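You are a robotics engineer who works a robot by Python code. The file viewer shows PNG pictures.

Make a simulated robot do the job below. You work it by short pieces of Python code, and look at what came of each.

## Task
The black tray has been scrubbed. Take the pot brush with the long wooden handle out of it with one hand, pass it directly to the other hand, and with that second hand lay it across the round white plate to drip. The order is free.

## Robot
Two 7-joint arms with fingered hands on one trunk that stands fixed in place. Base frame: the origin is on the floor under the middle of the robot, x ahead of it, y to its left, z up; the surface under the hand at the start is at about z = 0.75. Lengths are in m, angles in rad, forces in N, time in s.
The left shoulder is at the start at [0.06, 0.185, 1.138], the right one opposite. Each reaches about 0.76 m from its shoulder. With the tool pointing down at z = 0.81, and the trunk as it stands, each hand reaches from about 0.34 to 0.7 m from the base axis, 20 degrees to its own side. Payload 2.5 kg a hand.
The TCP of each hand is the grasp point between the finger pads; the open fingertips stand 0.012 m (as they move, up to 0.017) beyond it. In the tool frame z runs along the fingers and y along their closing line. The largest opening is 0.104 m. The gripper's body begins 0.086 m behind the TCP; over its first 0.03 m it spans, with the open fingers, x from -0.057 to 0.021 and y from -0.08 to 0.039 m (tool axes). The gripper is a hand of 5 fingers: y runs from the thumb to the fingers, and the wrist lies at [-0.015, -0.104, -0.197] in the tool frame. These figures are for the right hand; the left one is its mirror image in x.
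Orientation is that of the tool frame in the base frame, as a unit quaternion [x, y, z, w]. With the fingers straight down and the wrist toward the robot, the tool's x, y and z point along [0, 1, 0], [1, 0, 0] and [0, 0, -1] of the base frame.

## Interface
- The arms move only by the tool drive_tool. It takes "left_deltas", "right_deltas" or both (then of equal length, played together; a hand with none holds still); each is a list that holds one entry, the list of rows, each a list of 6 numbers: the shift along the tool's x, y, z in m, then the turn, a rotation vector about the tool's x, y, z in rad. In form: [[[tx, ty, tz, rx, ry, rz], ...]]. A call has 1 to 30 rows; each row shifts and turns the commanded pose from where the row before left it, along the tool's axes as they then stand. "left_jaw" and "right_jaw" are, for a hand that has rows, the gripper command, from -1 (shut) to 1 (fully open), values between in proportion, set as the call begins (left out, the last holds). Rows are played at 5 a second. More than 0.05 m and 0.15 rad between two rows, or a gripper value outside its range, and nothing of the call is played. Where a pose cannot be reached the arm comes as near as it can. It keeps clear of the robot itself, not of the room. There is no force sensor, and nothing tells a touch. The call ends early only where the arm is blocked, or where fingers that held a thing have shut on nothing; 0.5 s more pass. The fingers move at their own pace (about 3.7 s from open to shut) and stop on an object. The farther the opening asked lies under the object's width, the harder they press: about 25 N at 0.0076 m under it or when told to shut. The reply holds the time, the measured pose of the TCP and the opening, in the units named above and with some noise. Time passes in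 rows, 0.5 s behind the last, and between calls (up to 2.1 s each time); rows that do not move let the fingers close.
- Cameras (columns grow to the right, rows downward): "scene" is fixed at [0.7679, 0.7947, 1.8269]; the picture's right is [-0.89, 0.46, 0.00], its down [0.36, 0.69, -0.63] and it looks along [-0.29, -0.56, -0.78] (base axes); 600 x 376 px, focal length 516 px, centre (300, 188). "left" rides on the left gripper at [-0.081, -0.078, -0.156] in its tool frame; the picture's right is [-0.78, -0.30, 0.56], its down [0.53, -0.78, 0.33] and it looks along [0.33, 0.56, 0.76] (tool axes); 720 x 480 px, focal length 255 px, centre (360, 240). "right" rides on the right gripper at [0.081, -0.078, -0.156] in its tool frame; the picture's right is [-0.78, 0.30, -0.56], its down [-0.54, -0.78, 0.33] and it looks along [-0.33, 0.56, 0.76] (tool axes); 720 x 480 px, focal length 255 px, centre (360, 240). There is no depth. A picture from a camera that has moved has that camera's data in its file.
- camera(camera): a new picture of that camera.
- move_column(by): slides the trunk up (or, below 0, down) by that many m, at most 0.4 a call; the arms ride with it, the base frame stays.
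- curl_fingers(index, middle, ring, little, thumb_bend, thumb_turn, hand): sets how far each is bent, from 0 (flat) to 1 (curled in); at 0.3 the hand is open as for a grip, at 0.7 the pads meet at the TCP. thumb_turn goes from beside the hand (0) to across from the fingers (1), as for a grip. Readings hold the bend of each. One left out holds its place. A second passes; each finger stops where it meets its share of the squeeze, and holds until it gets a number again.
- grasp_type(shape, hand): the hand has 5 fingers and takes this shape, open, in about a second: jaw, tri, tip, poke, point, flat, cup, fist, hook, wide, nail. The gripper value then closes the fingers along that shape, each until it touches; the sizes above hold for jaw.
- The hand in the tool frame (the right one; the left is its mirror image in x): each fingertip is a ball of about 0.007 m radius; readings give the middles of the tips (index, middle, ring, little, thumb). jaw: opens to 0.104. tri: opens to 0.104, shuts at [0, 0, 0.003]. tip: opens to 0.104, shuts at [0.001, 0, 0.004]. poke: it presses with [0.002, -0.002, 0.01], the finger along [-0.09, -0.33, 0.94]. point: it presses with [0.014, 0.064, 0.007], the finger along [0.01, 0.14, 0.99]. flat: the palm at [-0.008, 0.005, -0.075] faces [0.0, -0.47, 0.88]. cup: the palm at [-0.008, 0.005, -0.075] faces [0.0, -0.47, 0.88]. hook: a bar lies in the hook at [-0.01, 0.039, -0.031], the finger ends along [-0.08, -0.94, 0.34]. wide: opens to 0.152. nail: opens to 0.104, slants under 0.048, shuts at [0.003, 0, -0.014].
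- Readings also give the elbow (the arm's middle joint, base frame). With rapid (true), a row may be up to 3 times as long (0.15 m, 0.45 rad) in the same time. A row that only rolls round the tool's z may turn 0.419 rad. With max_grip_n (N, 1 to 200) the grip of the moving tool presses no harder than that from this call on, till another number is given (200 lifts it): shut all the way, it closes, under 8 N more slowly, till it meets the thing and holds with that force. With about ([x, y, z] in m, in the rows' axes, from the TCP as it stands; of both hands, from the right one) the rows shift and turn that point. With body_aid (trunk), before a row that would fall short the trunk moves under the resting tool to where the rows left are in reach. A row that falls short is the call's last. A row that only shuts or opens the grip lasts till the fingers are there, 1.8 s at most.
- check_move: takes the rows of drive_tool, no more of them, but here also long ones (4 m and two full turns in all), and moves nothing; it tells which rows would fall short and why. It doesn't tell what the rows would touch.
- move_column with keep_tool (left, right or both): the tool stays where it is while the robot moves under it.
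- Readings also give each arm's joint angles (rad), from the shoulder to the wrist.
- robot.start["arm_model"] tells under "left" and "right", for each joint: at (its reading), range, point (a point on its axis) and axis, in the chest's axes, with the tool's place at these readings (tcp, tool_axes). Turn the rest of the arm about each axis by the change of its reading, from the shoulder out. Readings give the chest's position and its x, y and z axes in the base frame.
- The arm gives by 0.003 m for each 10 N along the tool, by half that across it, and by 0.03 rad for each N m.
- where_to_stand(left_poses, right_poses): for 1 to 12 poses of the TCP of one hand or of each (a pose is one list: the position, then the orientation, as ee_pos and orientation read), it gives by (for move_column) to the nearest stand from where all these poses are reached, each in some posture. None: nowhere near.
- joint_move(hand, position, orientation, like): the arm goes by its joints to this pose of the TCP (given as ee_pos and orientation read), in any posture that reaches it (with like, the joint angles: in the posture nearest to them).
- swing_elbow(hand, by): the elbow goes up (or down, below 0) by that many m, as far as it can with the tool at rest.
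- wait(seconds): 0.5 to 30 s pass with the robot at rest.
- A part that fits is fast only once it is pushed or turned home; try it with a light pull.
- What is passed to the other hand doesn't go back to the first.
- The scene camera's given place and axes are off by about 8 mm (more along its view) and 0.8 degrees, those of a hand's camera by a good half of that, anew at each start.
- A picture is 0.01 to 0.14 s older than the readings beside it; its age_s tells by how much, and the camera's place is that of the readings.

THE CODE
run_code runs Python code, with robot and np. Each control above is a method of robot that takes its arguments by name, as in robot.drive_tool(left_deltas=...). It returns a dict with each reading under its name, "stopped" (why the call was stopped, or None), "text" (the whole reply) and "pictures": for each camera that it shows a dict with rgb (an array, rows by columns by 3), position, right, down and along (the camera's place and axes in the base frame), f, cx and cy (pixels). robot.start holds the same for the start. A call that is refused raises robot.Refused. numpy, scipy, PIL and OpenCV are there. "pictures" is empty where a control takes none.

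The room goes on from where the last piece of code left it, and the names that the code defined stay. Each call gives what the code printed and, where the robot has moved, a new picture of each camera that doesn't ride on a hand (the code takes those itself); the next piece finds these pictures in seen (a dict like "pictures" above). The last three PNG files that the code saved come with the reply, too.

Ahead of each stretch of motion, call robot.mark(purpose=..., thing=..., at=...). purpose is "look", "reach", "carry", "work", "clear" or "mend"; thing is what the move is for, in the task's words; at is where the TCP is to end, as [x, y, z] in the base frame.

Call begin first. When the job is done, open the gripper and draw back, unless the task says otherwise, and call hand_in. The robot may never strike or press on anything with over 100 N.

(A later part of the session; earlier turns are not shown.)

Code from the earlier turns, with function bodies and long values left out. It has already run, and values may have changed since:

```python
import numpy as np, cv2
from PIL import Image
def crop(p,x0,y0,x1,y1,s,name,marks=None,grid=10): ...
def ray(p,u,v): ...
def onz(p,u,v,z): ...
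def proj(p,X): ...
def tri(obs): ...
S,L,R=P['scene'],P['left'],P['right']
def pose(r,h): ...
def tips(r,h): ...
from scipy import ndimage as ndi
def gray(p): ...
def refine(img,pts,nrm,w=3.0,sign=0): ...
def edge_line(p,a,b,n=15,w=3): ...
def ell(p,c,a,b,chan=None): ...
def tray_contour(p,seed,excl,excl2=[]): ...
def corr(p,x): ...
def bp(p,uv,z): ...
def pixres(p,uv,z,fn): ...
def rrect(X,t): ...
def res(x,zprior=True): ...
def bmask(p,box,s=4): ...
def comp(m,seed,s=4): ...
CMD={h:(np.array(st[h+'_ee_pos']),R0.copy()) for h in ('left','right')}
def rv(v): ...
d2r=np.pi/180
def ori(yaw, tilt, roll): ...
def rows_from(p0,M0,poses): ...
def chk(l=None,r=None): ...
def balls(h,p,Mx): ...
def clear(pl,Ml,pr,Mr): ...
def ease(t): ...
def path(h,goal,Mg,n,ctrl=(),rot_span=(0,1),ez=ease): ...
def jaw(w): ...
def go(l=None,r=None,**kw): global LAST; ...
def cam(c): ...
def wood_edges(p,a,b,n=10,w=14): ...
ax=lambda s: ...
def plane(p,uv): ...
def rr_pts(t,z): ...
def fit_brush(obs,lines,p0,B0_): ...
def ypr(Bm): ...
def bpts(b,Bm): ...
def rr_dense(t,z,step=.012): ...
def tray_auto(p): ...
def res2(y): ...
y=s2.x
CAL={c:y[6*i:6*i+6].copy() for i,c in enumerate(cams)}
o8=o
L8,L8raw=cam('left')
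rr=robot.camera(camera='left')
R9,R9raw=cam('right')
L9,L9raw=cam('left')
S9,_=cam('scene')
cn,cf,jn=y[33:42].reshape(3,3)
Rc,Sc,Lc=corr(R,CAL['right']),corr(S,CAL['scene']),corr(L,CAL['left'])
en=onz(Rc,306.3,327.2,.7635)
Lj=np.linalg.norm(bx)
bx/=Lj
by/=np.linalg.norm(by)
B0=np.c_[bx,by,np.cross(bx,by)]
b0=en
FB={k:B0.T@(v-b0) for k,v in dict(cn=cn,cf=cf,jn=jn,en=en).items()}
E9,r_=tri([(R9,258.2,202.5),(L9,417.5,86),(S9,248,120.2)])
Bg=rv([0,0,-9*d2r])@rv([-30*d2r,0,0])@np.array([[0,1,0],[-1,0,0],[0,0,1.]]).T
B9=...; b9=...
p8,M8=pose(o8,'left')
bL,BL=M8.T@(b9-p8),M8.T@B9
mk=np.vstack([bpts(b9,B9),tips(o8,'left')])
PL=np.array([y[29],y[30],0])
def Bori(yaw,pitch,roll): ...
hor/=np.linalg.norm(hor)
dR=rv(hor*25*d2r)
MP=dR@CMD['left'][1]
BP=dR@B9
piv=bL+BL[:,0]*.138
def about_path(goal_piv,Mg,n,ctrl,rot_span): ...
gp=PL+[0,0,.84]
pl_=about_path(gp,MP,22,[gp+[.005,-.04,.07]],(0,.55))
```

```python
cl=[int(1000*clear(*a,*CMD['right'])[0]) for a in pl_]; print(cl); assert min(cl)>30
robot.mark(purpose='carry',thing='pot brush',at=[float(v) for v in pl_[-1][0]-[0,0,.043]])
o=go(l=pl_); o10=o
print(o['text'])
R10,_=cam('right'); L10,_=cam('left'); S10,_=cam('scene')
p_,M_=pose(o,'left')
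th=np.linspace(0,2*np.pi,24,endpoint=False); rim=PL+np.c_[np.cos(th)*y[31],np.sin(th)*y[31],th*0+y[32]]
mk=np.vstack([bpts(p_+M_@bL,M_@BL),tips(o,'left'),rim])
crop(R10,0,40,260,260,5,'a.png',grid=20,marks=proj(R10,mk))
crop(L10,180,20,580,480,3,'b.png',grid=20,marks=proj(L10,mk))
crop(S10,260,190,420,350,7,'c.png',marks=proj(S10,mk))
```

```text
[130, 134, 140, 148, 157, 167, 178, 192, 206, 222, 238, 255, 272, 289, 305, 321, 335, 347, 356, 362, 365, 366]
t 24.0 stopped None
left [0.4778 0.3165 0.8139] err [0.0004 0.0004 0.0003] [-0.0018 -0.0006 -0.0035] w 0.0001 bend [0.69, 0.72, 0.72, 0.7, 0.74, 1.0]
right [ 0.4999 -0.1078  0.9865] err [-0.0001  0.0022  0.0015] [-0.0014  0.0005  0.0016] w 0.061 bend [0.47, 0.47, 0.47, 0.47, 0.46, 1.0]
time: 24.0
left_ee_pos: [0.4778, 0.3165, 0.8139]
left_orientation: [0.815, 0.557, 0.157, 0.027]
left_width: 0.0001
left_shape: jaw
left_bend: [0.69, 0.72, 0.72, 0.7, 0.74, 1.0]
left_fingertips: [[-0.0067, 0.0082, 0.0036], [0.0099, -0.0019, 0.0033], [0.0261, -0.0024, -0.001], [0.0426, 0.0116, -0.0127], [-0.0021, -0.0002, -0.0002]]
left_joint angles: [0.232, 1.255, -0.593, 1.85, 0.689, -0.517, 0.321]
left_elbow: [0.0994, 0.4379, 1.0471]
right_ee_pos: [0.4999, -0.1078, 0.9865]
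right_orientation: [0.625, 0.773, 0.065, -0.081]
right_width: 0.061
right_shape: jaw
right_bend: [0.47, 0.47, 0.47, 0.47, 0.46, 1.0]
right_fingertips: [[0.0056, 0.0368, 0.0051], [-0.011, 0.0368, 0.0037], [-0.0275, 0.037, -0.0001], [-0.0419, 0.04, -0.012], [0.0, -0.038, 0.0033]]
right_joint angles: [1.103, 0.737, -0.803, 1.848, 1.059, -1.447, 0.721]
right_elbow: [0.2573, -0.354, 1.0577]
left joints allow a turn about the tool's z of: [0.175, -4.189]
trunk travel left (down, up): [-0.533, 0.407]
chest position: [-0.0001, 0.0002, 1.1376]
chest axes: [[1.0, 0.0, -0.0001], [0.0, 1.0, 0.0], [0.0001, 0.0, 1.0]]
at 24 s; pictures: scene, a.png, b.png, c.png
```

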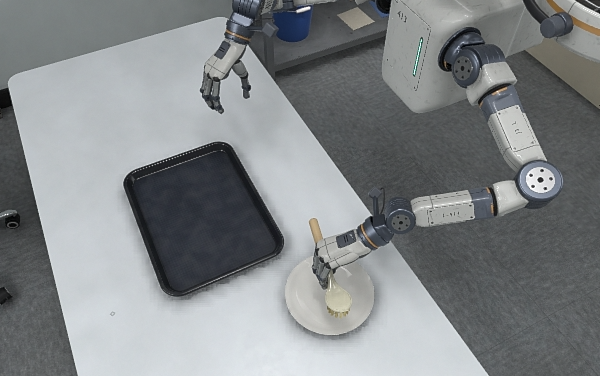

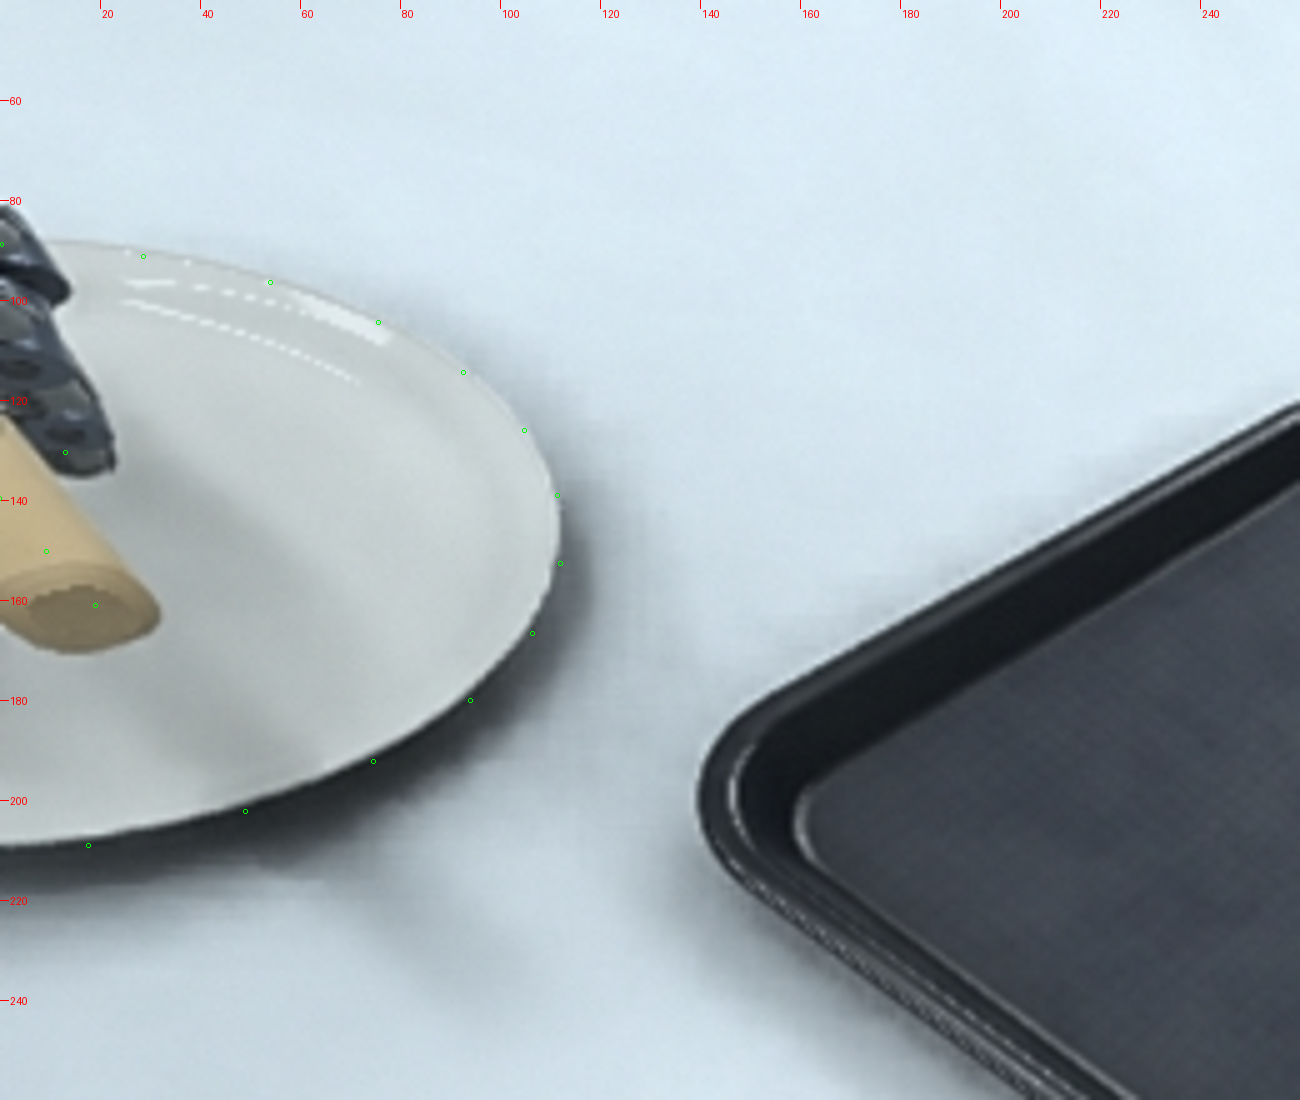

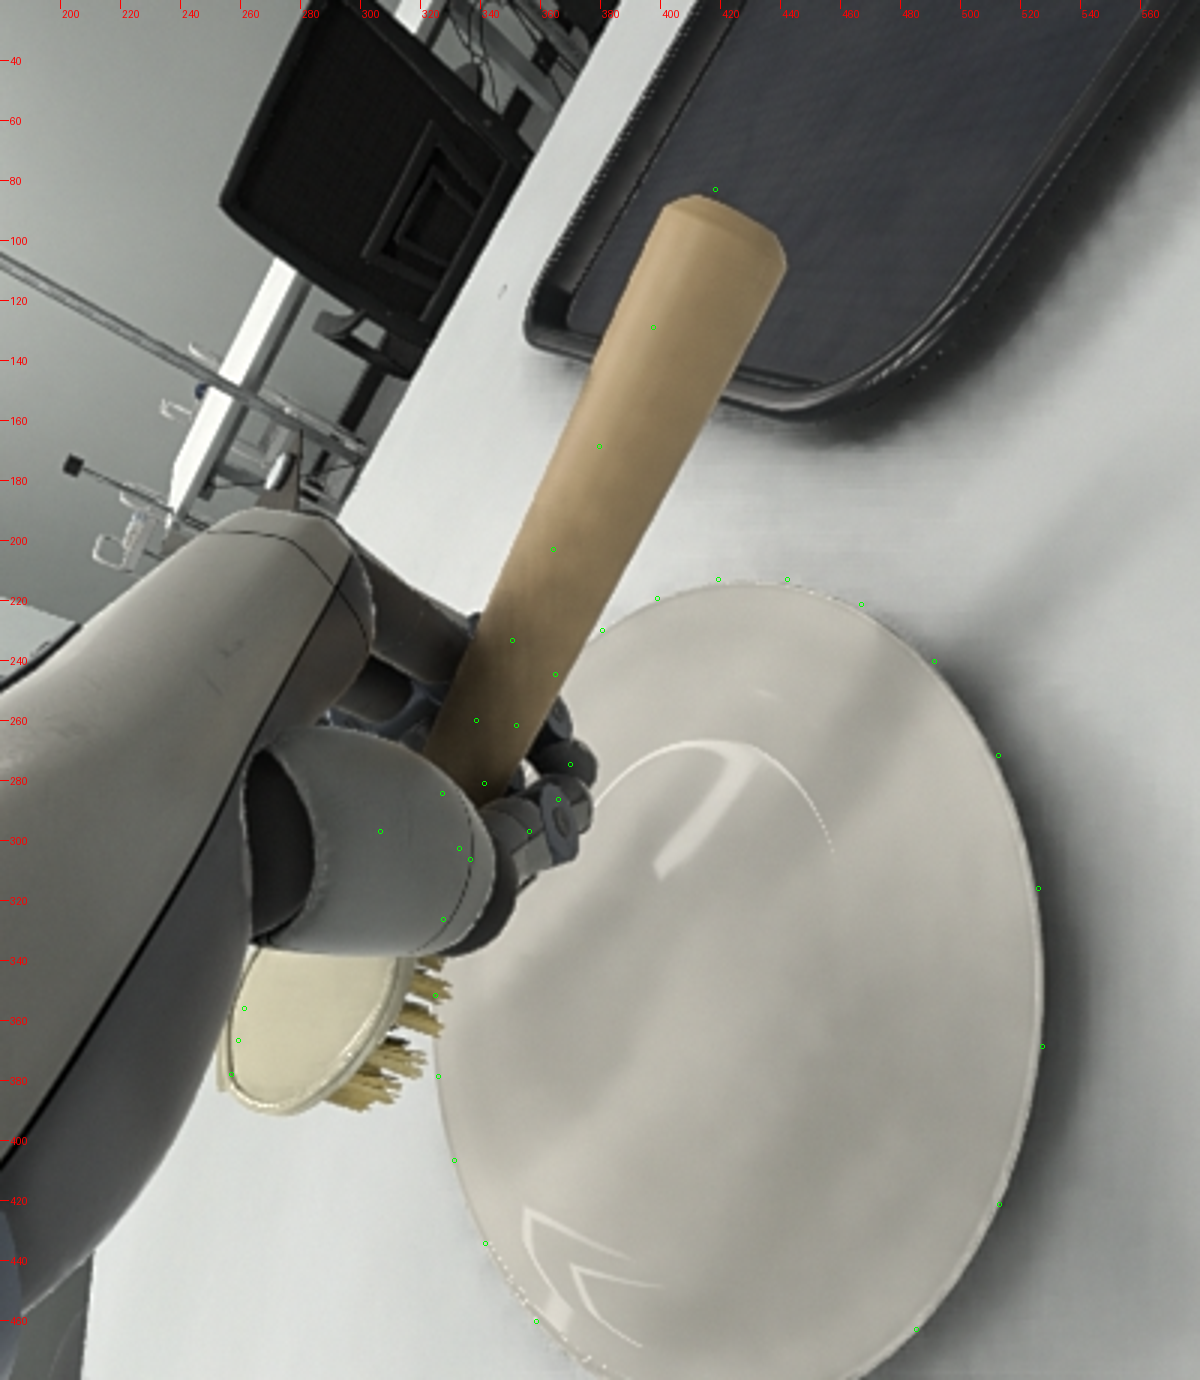

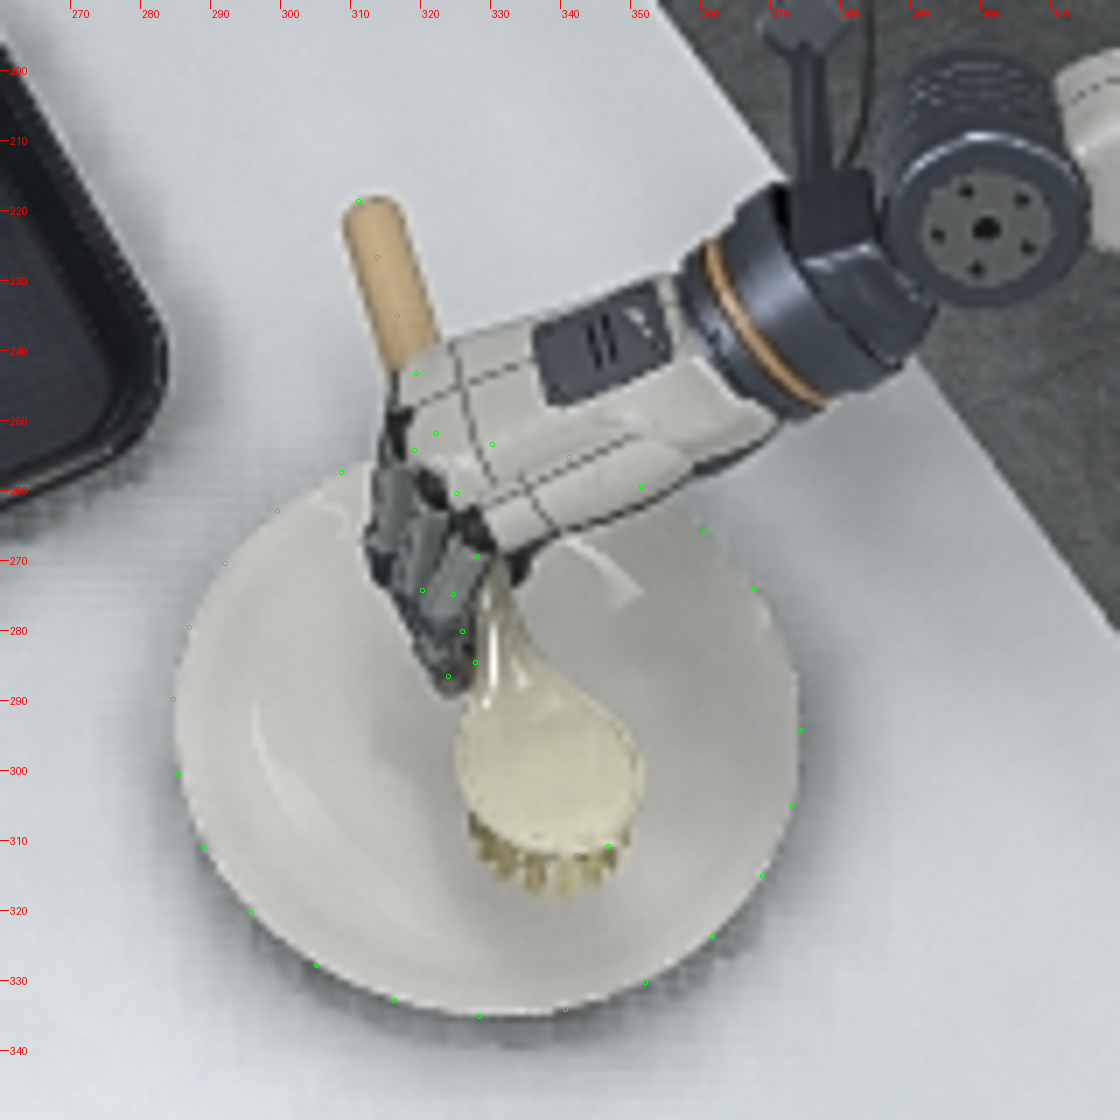

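```python
b10,B10=fit_brush([(R10,'en',(15.5,162.8)),(L10,'en',(424.5,90.5)),(S10,'en',(312.8,220.5)),(L10,'cn',(253,383.5))],[(L10,.01,.09,34),(S10,.01,.04,8)],p_+M_@bL,M_@BL)
print(b10,ypr(B10),b10+B10[:,0]*.138)
def onplane(p,uv,b,Bm,yy=0):
    o_,d=ray(p,*uv); o_=Bm.T@(o_-b); d=Bm.T@d; return o_+d*(yy-o_[1])/d[1]
for uv,yy in [((543,168),-.008),((543.5,172.5),0),((547,177),.009),((552.5,181.5),.017),((558.5,183.5),.022),((565.5,184),.024),((572,182.5),.022)]: print(onplane(Lc,uv,b0,B0,yy-.0025))
# rough head model: rim ellipse and bristle ring
thh=np.linspace(0,2*np.pi,16,endpoint=False)
def ring(c,a,b,t): return np.array(c)+np.c_[a*np.cos(thh)*np.cos(t),b*np.sin(thh),a*np.cos(thh)*np.sin(t)]
HM=np.vstack([ring([.19,-.0015,.003],.031,.026,24*d2r),ring([.202,-.001,-.019],.026,.023,24*d2r)])
im1=crop(Lc,520,120,640,200,6,'a.png',marks=proj(Lc,b0+HM@B0.T)); im2=crop(Sc,210,185,260,233,10,'a.png',marks=proj(Sc,b0+HM@B0.T))
Image.fromarray(np.hstack([np.array(im1),np.array(im2)])).save('a.png')
mk=np.vstack([bpts(b10,B10),b10+HM@B10.T])
crop(L10,230,300,360,410,8,'b.png',marks=proj(L10,mk))
crop(S10,305,265,365,330,14,'c.png',marks=proj(S10,mk))
```

```text
res [ 0.3  1.   0.1  0.4 -0.  -1.   0.1 -0.  -0.6 -0.4 -0.3 -0.1 -0.1  0.1
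  0.2  0.3  0.4  0.4  0.5  0.6]
[0.4509 0.2064 0.8695] [ -8.8 -12.2  10.8] [0.4715 0.3397 0.8403]
[ 0.2247 -0.0105  0.0037]
[ 0.2272 -0.0025  0.0034]
[0.2258 0.0065 0.0019]
[ 0.2209  0.0145 -0.0035]
[ 0.2144  0.0195 -0.007 ]
[ 0.205   0.0215 -0.0125]
[ 0.1943  0.0195 -0.0189]
at 24 s; pictures: a.png, b.png, c.png
```

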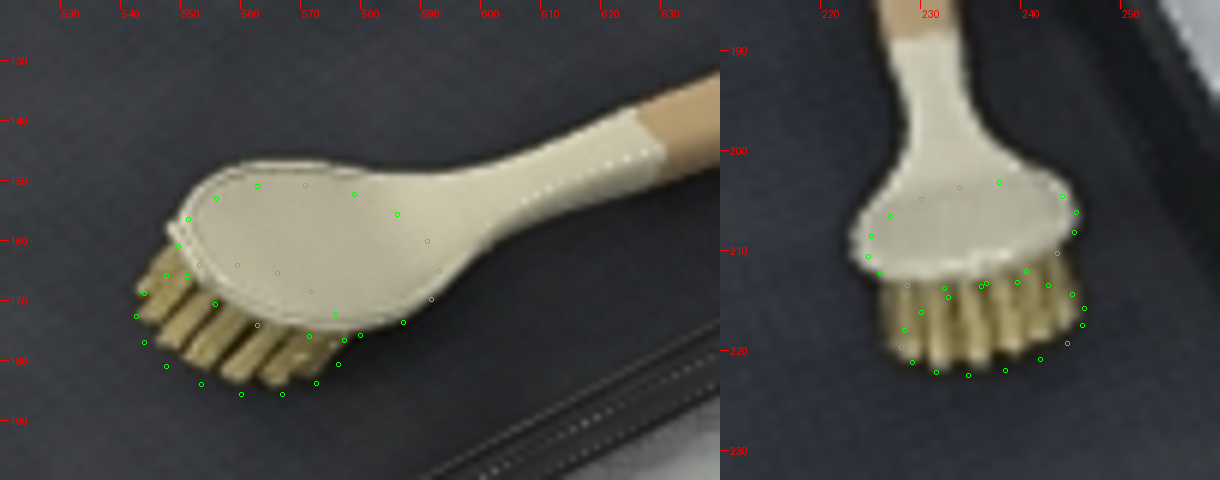

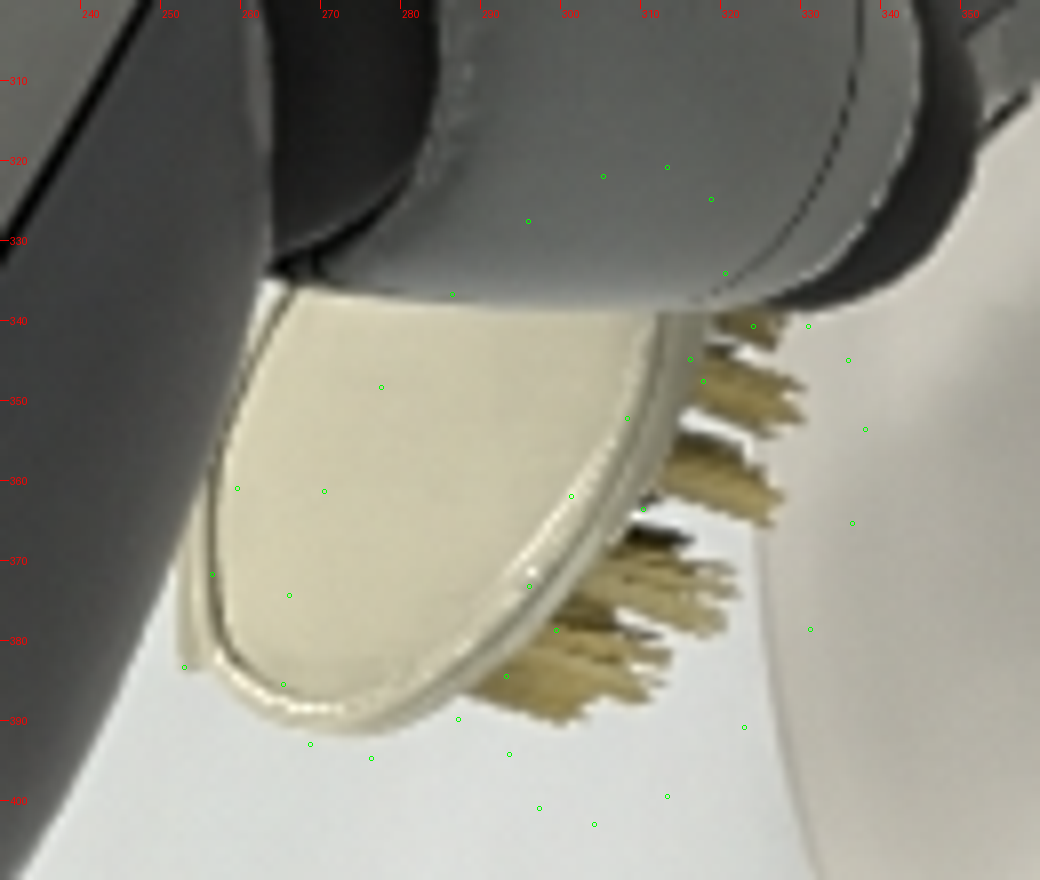

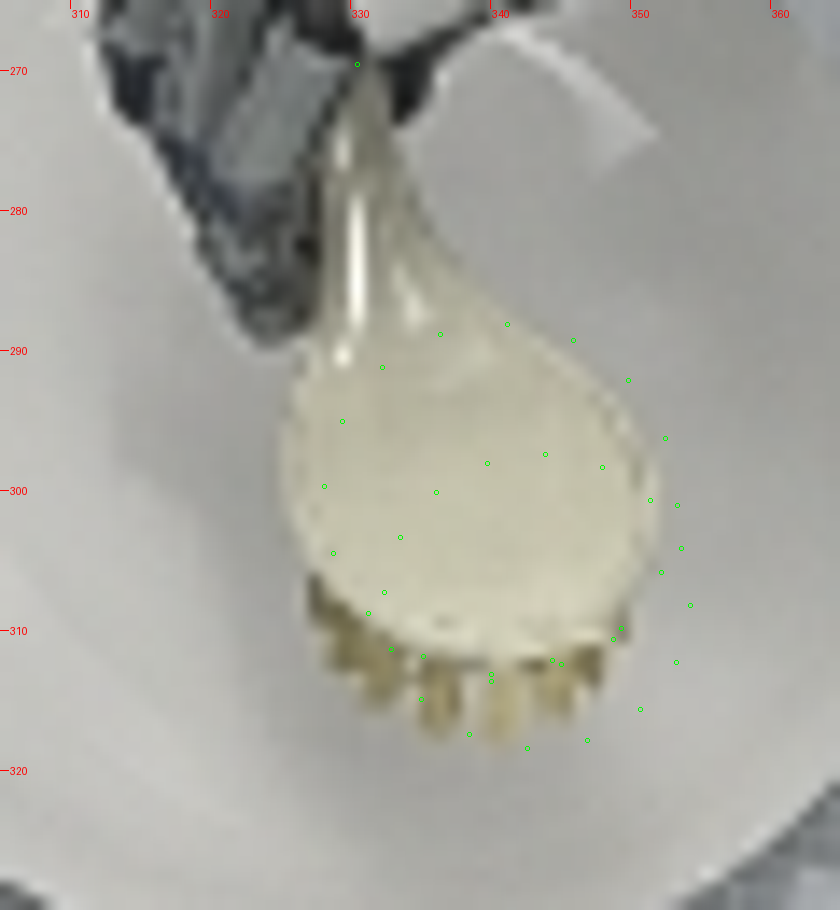

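```python
bL,BL=M_.T@(b10-p_),M_.T@B10@rv([-7*d2r,0,0]); piv=bL+BL[:,0]*.138
fw=np.cross([0,0,1],hor)
MP2=rv(fw*4*d2r)@rv(-hor*2*d2r)@MP; BP=MP2@BL; print(ypr(BP),'gravity in tool',MP2.T@[0,0,-1])
gp=PL+[-.002,0,.757-(BP@[.18-.138,0,-.029])[2]]
pl_=about_path(gp,MP2,9,[],(0,.7))
print(pl_[-1][0],pl_[-1][0]+np.array(o['left_fingertips'])@MP2.T)
print(chk(l=pl_))
robot.mark(purpose='carry',thing='pot brush',at=[float(v) for v in pl_[-1][0]])
o=go(l=pl_); o11=o
print(o['left_fingertips'])
R11,_=cam('right'); L11,_=cam('left'); S11,_=cam('scene')
p_,M_=pose(o,'left')
mk=np.vstack([bpts(p_+M_@bL,M_@BL),tips(o,'left'),rim])
crop(R11,0,60,160,230,7,'a.png',grid=20,marks=proj(R11,mk))
crop(L11,180,20,580,480,3,'b.png',grid=20,marks=proj(L11,mk))
crop(S11,260,190,420,350,7,'c.png',marks=proj(S11,mk))
```

```text
[ -7.6 -14.    8. ] gravity in tool [-0.1811 -0.1586  0.9706]
[0.4778 0.313  0.7687] [[0.4838 0.3042 0.7653]
 [0.4802 0.3232 0.767 ]
 [0.4843 0.3379 0.774 ]
 [0.5003 0.3466 0.7906]
 [0.4769 0.3112 0.7685]]
every row is in reach
left fingertips at the last pose, as now bent (base frame): [[0.483, 0.305, 0.765], [0.479, 0.324, 0.767], [0.484, 0.339, 0.774], [0.499, 0.348, 0.791], [0.476, 0.312, 0.768]]
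t 26.2 stopped None
left [0.4759 0.3135 0.768 ] err [-0.0019  0.0005 -0.0007] [-0.002  -0.0028 -0.001 ] w 0.0001 bend [0.69, 0.72, 0.72, 0.7, 0.73, 1.0]
right [ 0.4998 -0.1078  0.9865] err [-0.0002  0.0022  0.0015] [-0.0014  0.0005  0.0016] w 0.061 bend [0.47, 0.47, 0.47, 0.47, 0.46, 1.0]
[[-0.0067, 0.0082, 0.0036], [0.0099, -0.0019, 0.0033], [0.0261, -0.0024, -0.001], [0.0426, 0.0116, -0.0127], [-0.0031, -0.0008, -0.0006]]
at 26 s; pictures: scene, a.png, b.png, c.png
```

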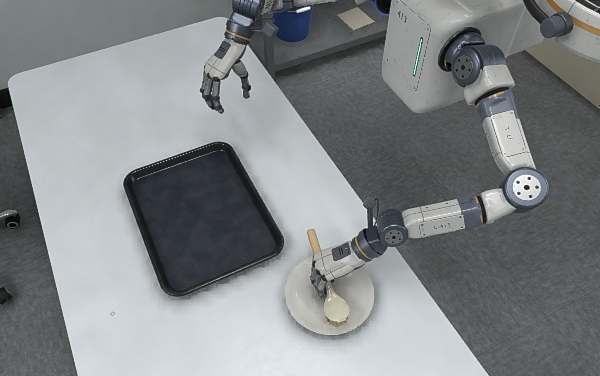

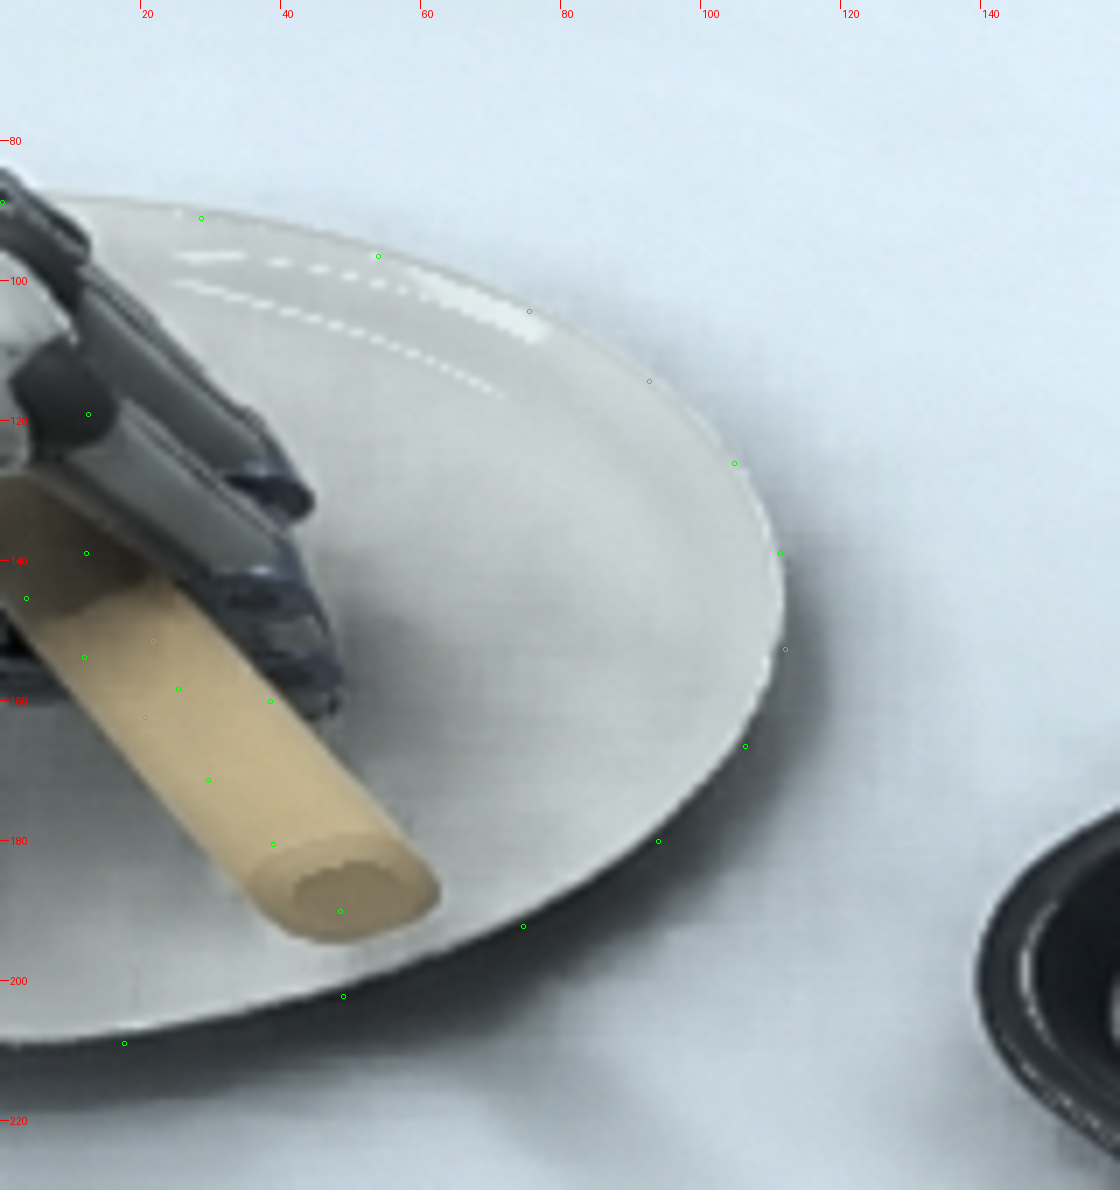

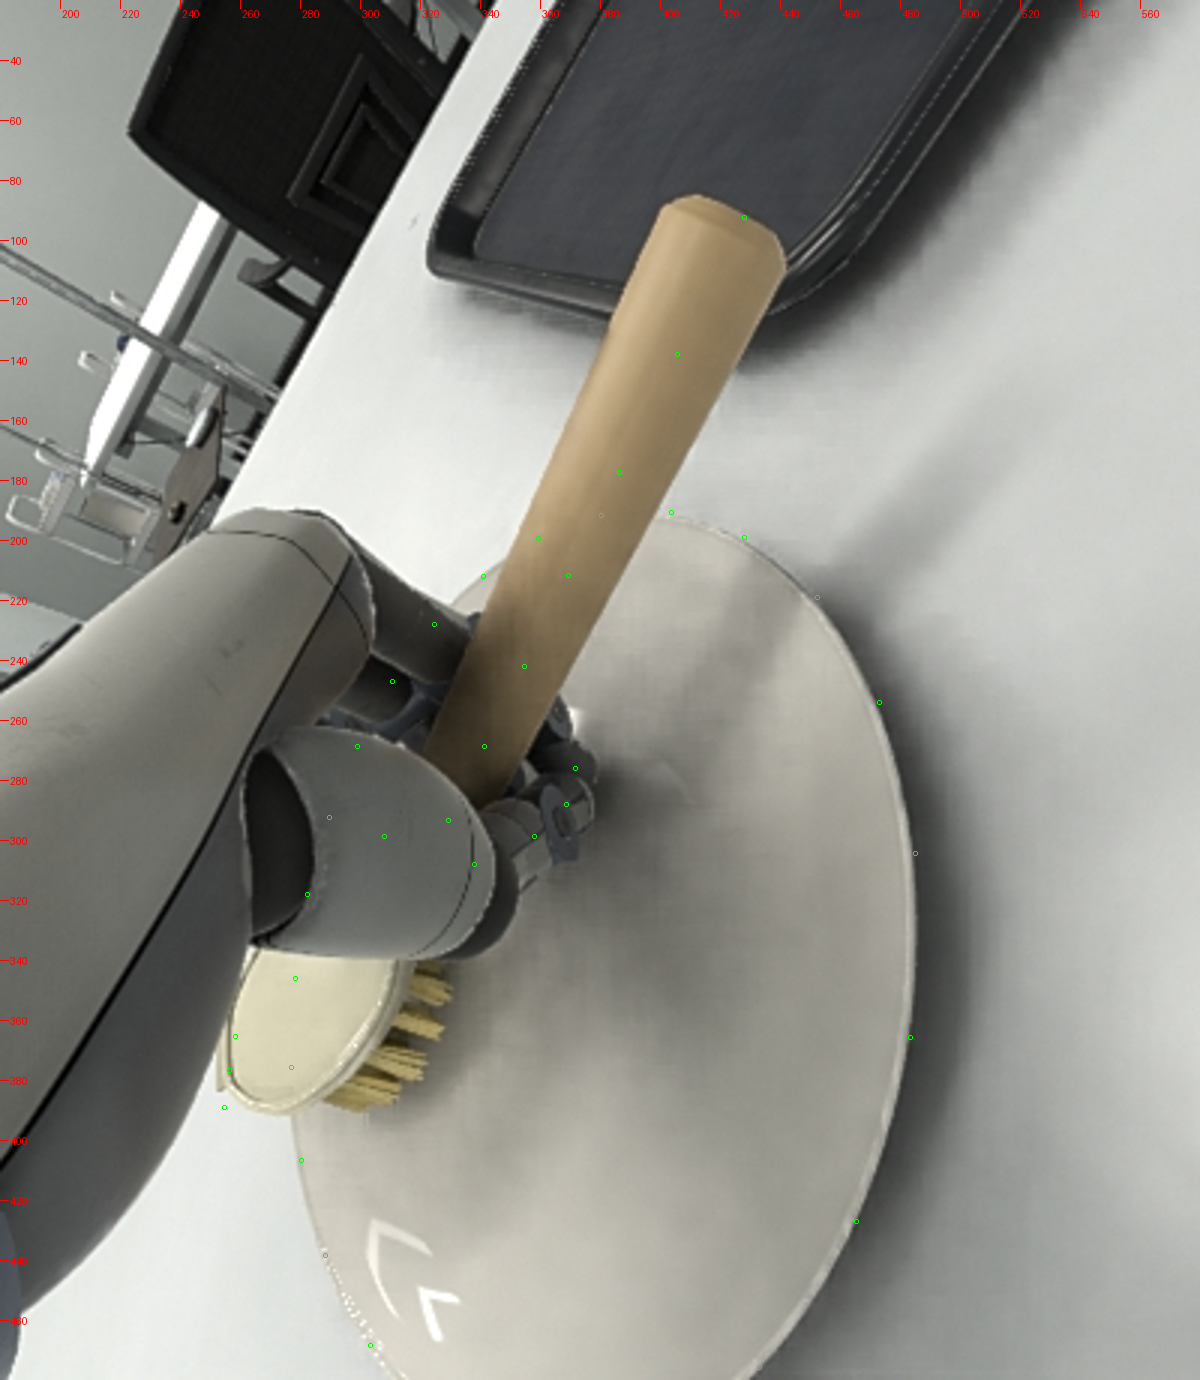

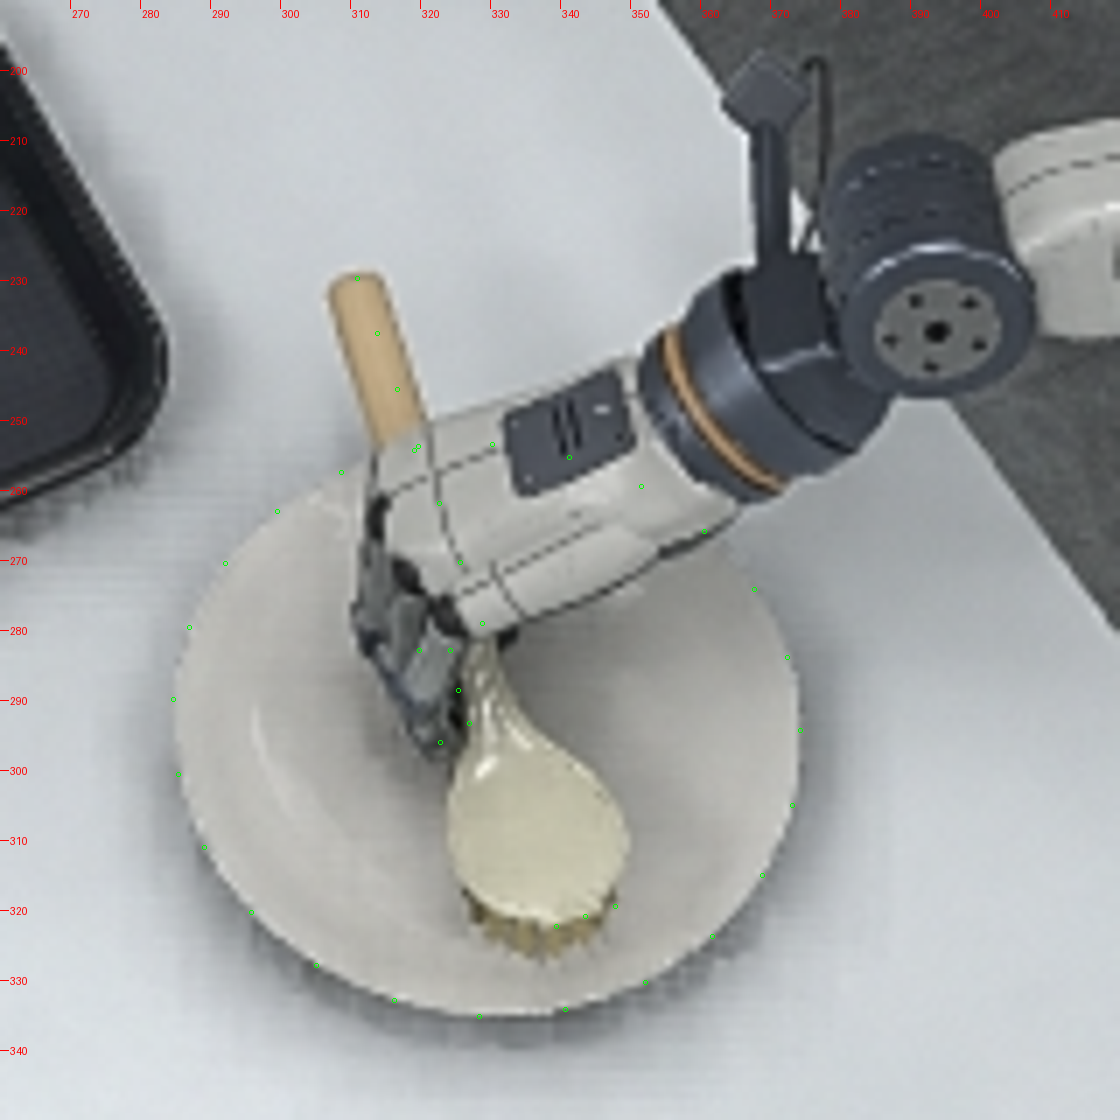

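```python
p0,M0=CMD['left']
dz=[-.002,-.002,-.002,-.001,.001,.003,.005,.006,.007]
rl=[0,0,.5,1,2,3,3.5,4,4]
pl_=[(p0+[0,0,d],rv(fw*a*d2r)@M0) for d,a in zip(dz,rl)]
print(chk(l=pl_).split('\n')[0])
robot.mark(purpose='clear',thing='pot brush',at=[float(v) for v in pl_[-1][0]])
o=go(l=pl_,left_jaw=jaw(.052)); o12=o
print(tips(o,'left'))
R12,_=cam('right'); L12,_=cam('left'); S12,_=cam('scene')
mk=np.vstack([tips(o,'left'),rim])
crop(R12,0,60,200,260,6,'a.png',grid=20,marks=proj(R12,mk))
crop(L12,200,100,540,480,3,'b.png',grid=20,marks=proj(L12,mk))
crop(S12,260,190,420,350,7,'c.png',marks=proj(S12,mk))
```

```text
every row is in reach
t 28.2 stopped None
left [0.4748 0.3129 0.7756] err [-0.003  -0.0001 -0.0001] [ 0.0008 -0.0036  0.0009] w 0.0534 bend [0.5, 0.5, 0.5, 0.5, 0.48, 1.0]
right [ 0.4999 -0.1078  0.9866] err [-0.0001  0.0022  0.0016] [-0.0011 -0.0023  0.0013] w 0.061 bend [0.47, 0.47, 0.47, 0.47, 0.46, 1.0]
[[0.5029 0.296  0.7739]
 [0.5091 0.311  0.7762]
 [0.5154 0.325  0.7838]
 [0.5196 0.3373 0.7978]
 [0.4431 0.3268 0.7689]]
at 28 s; pictures: scene, a.png, b.png, c.png
```

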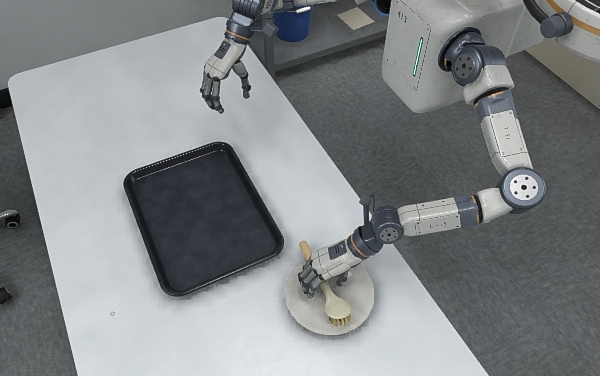

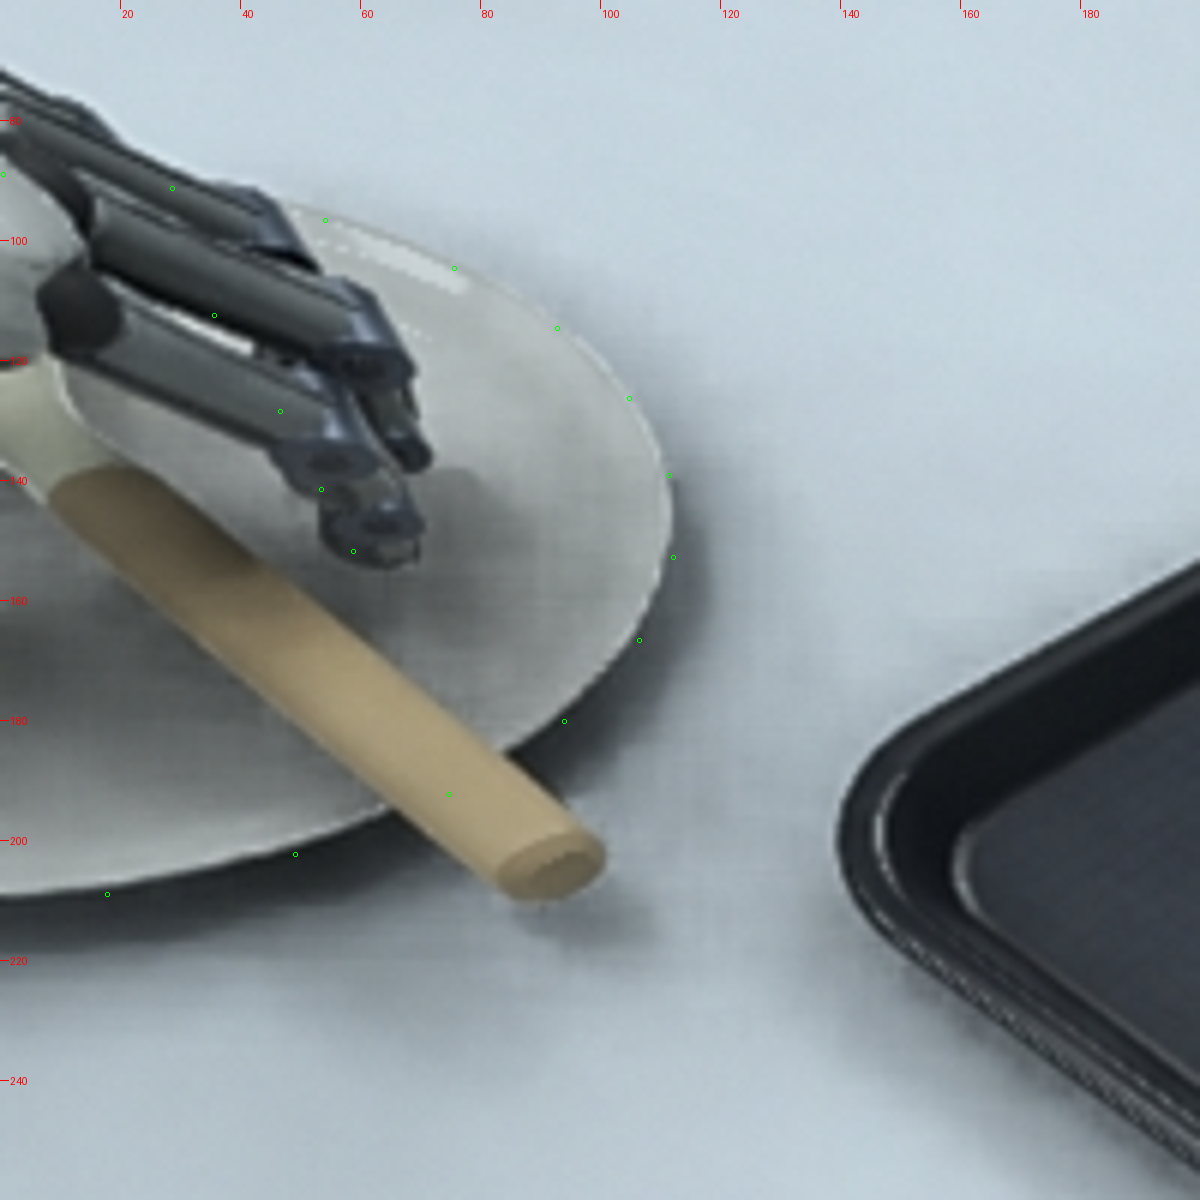

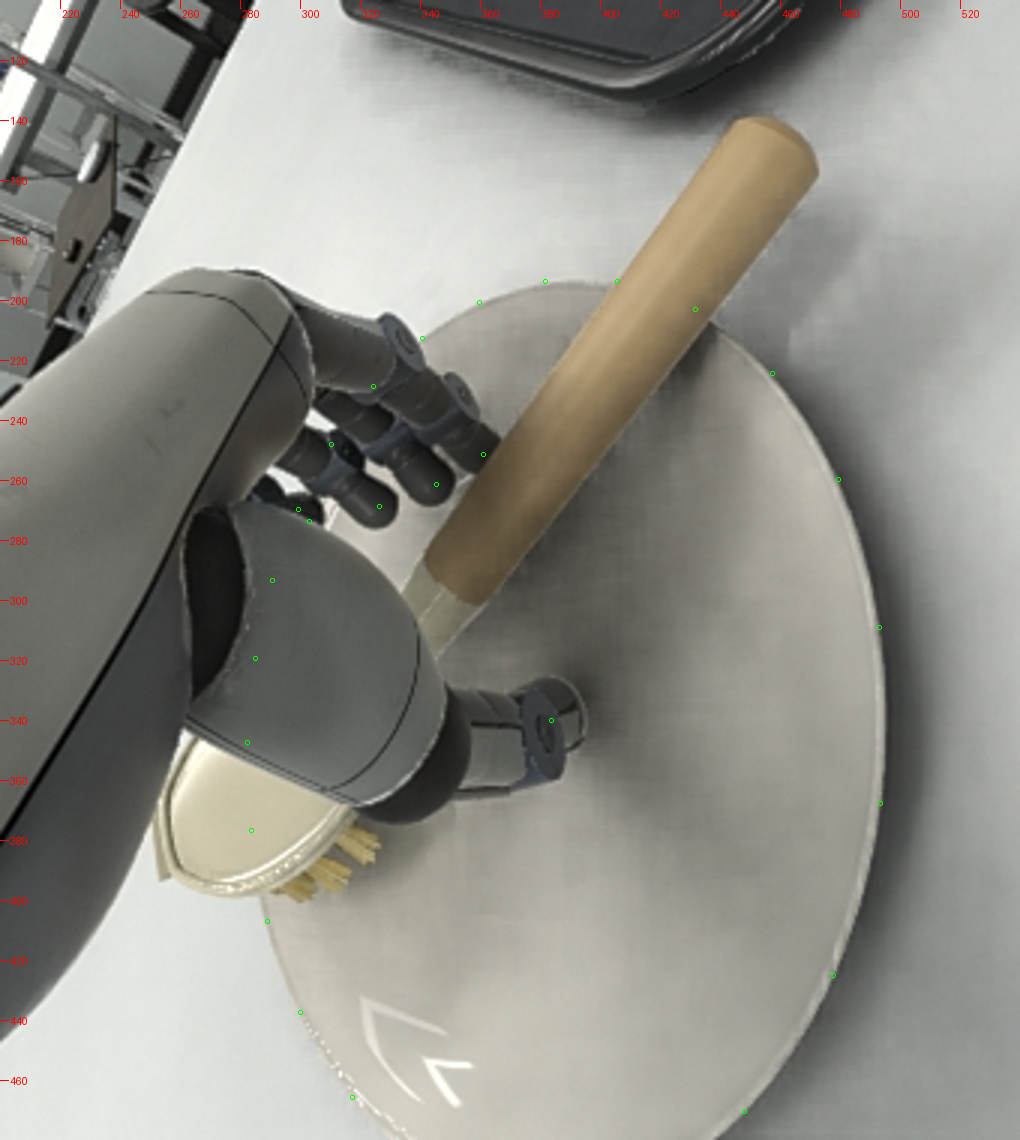

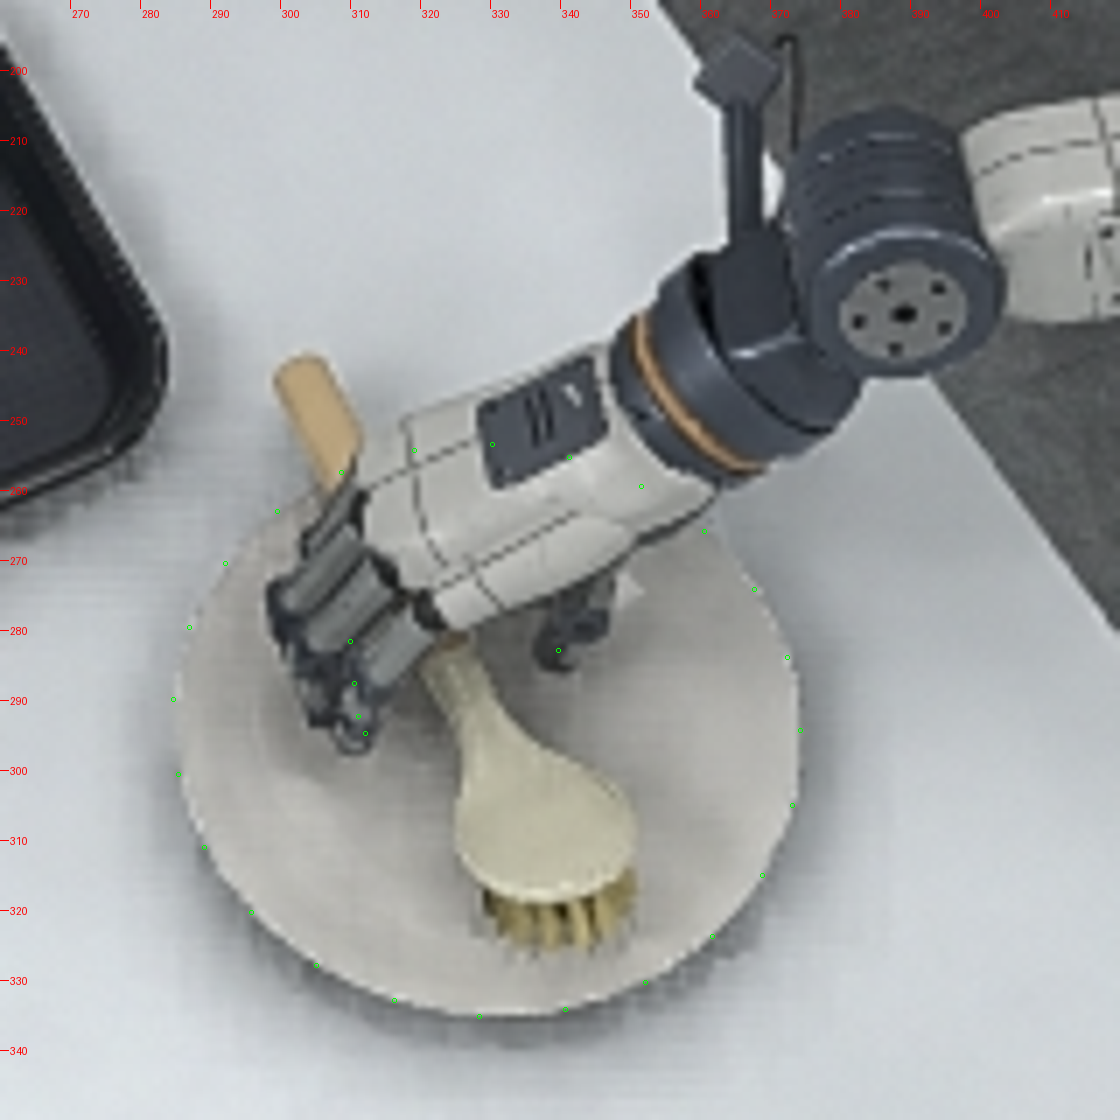

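```python
p0,M0=CMD['left']; pe=np.array([.44,.31,.97])
pl_=path('left',pe,ori(-15,0,-7),11,ctrl=[p0+[0,0,.13]],rot_span=(.3,1))
print(chk(l=pl_).split('\n')[0])
robot.mark(purpose='clear',thing='pot brush',at=[float(v) for v in pe])
o=go(l=pl_,left_jaw=1)
R13,_=cam('right'); L13,_=cam('left'); S13,_=cam('scene')
mk=np.vstack([rim,rr_pts(y[22:28],y[28])])
crop(R13,0,60,200,260,6,'a.png',grid=20,marks=proj(R13,mk))
crop(L13,260,100,720,480,3,'b.png',grid=20,marks=proj(L13,mk))
crop(S13,100,120,420,360,4,'c.png',marks=proj(S13,mk),grid=20)
```

```text
every row is in reach
t 30.7 stopped None
left [0.4385 0.3109 0.9711] err [-0.0015  0.0009  0.0011] [ 0.0045 -0.0011  0.0007] w 0.096 bend [0.31, 0.3, 0.3, 0.3, 0.33, 0.97]
right [ 0.4998 -0.1078  0.9865] err [-0.0002  0.0022  0.0015] [ 0.0002 -0.0008  0.0014] w 0.061 bend [0.47, 0.47, 0.47, 0.47, 0.46, 1.0]
at 31 s; pictures: scene, a.png, b.png, c.png
```

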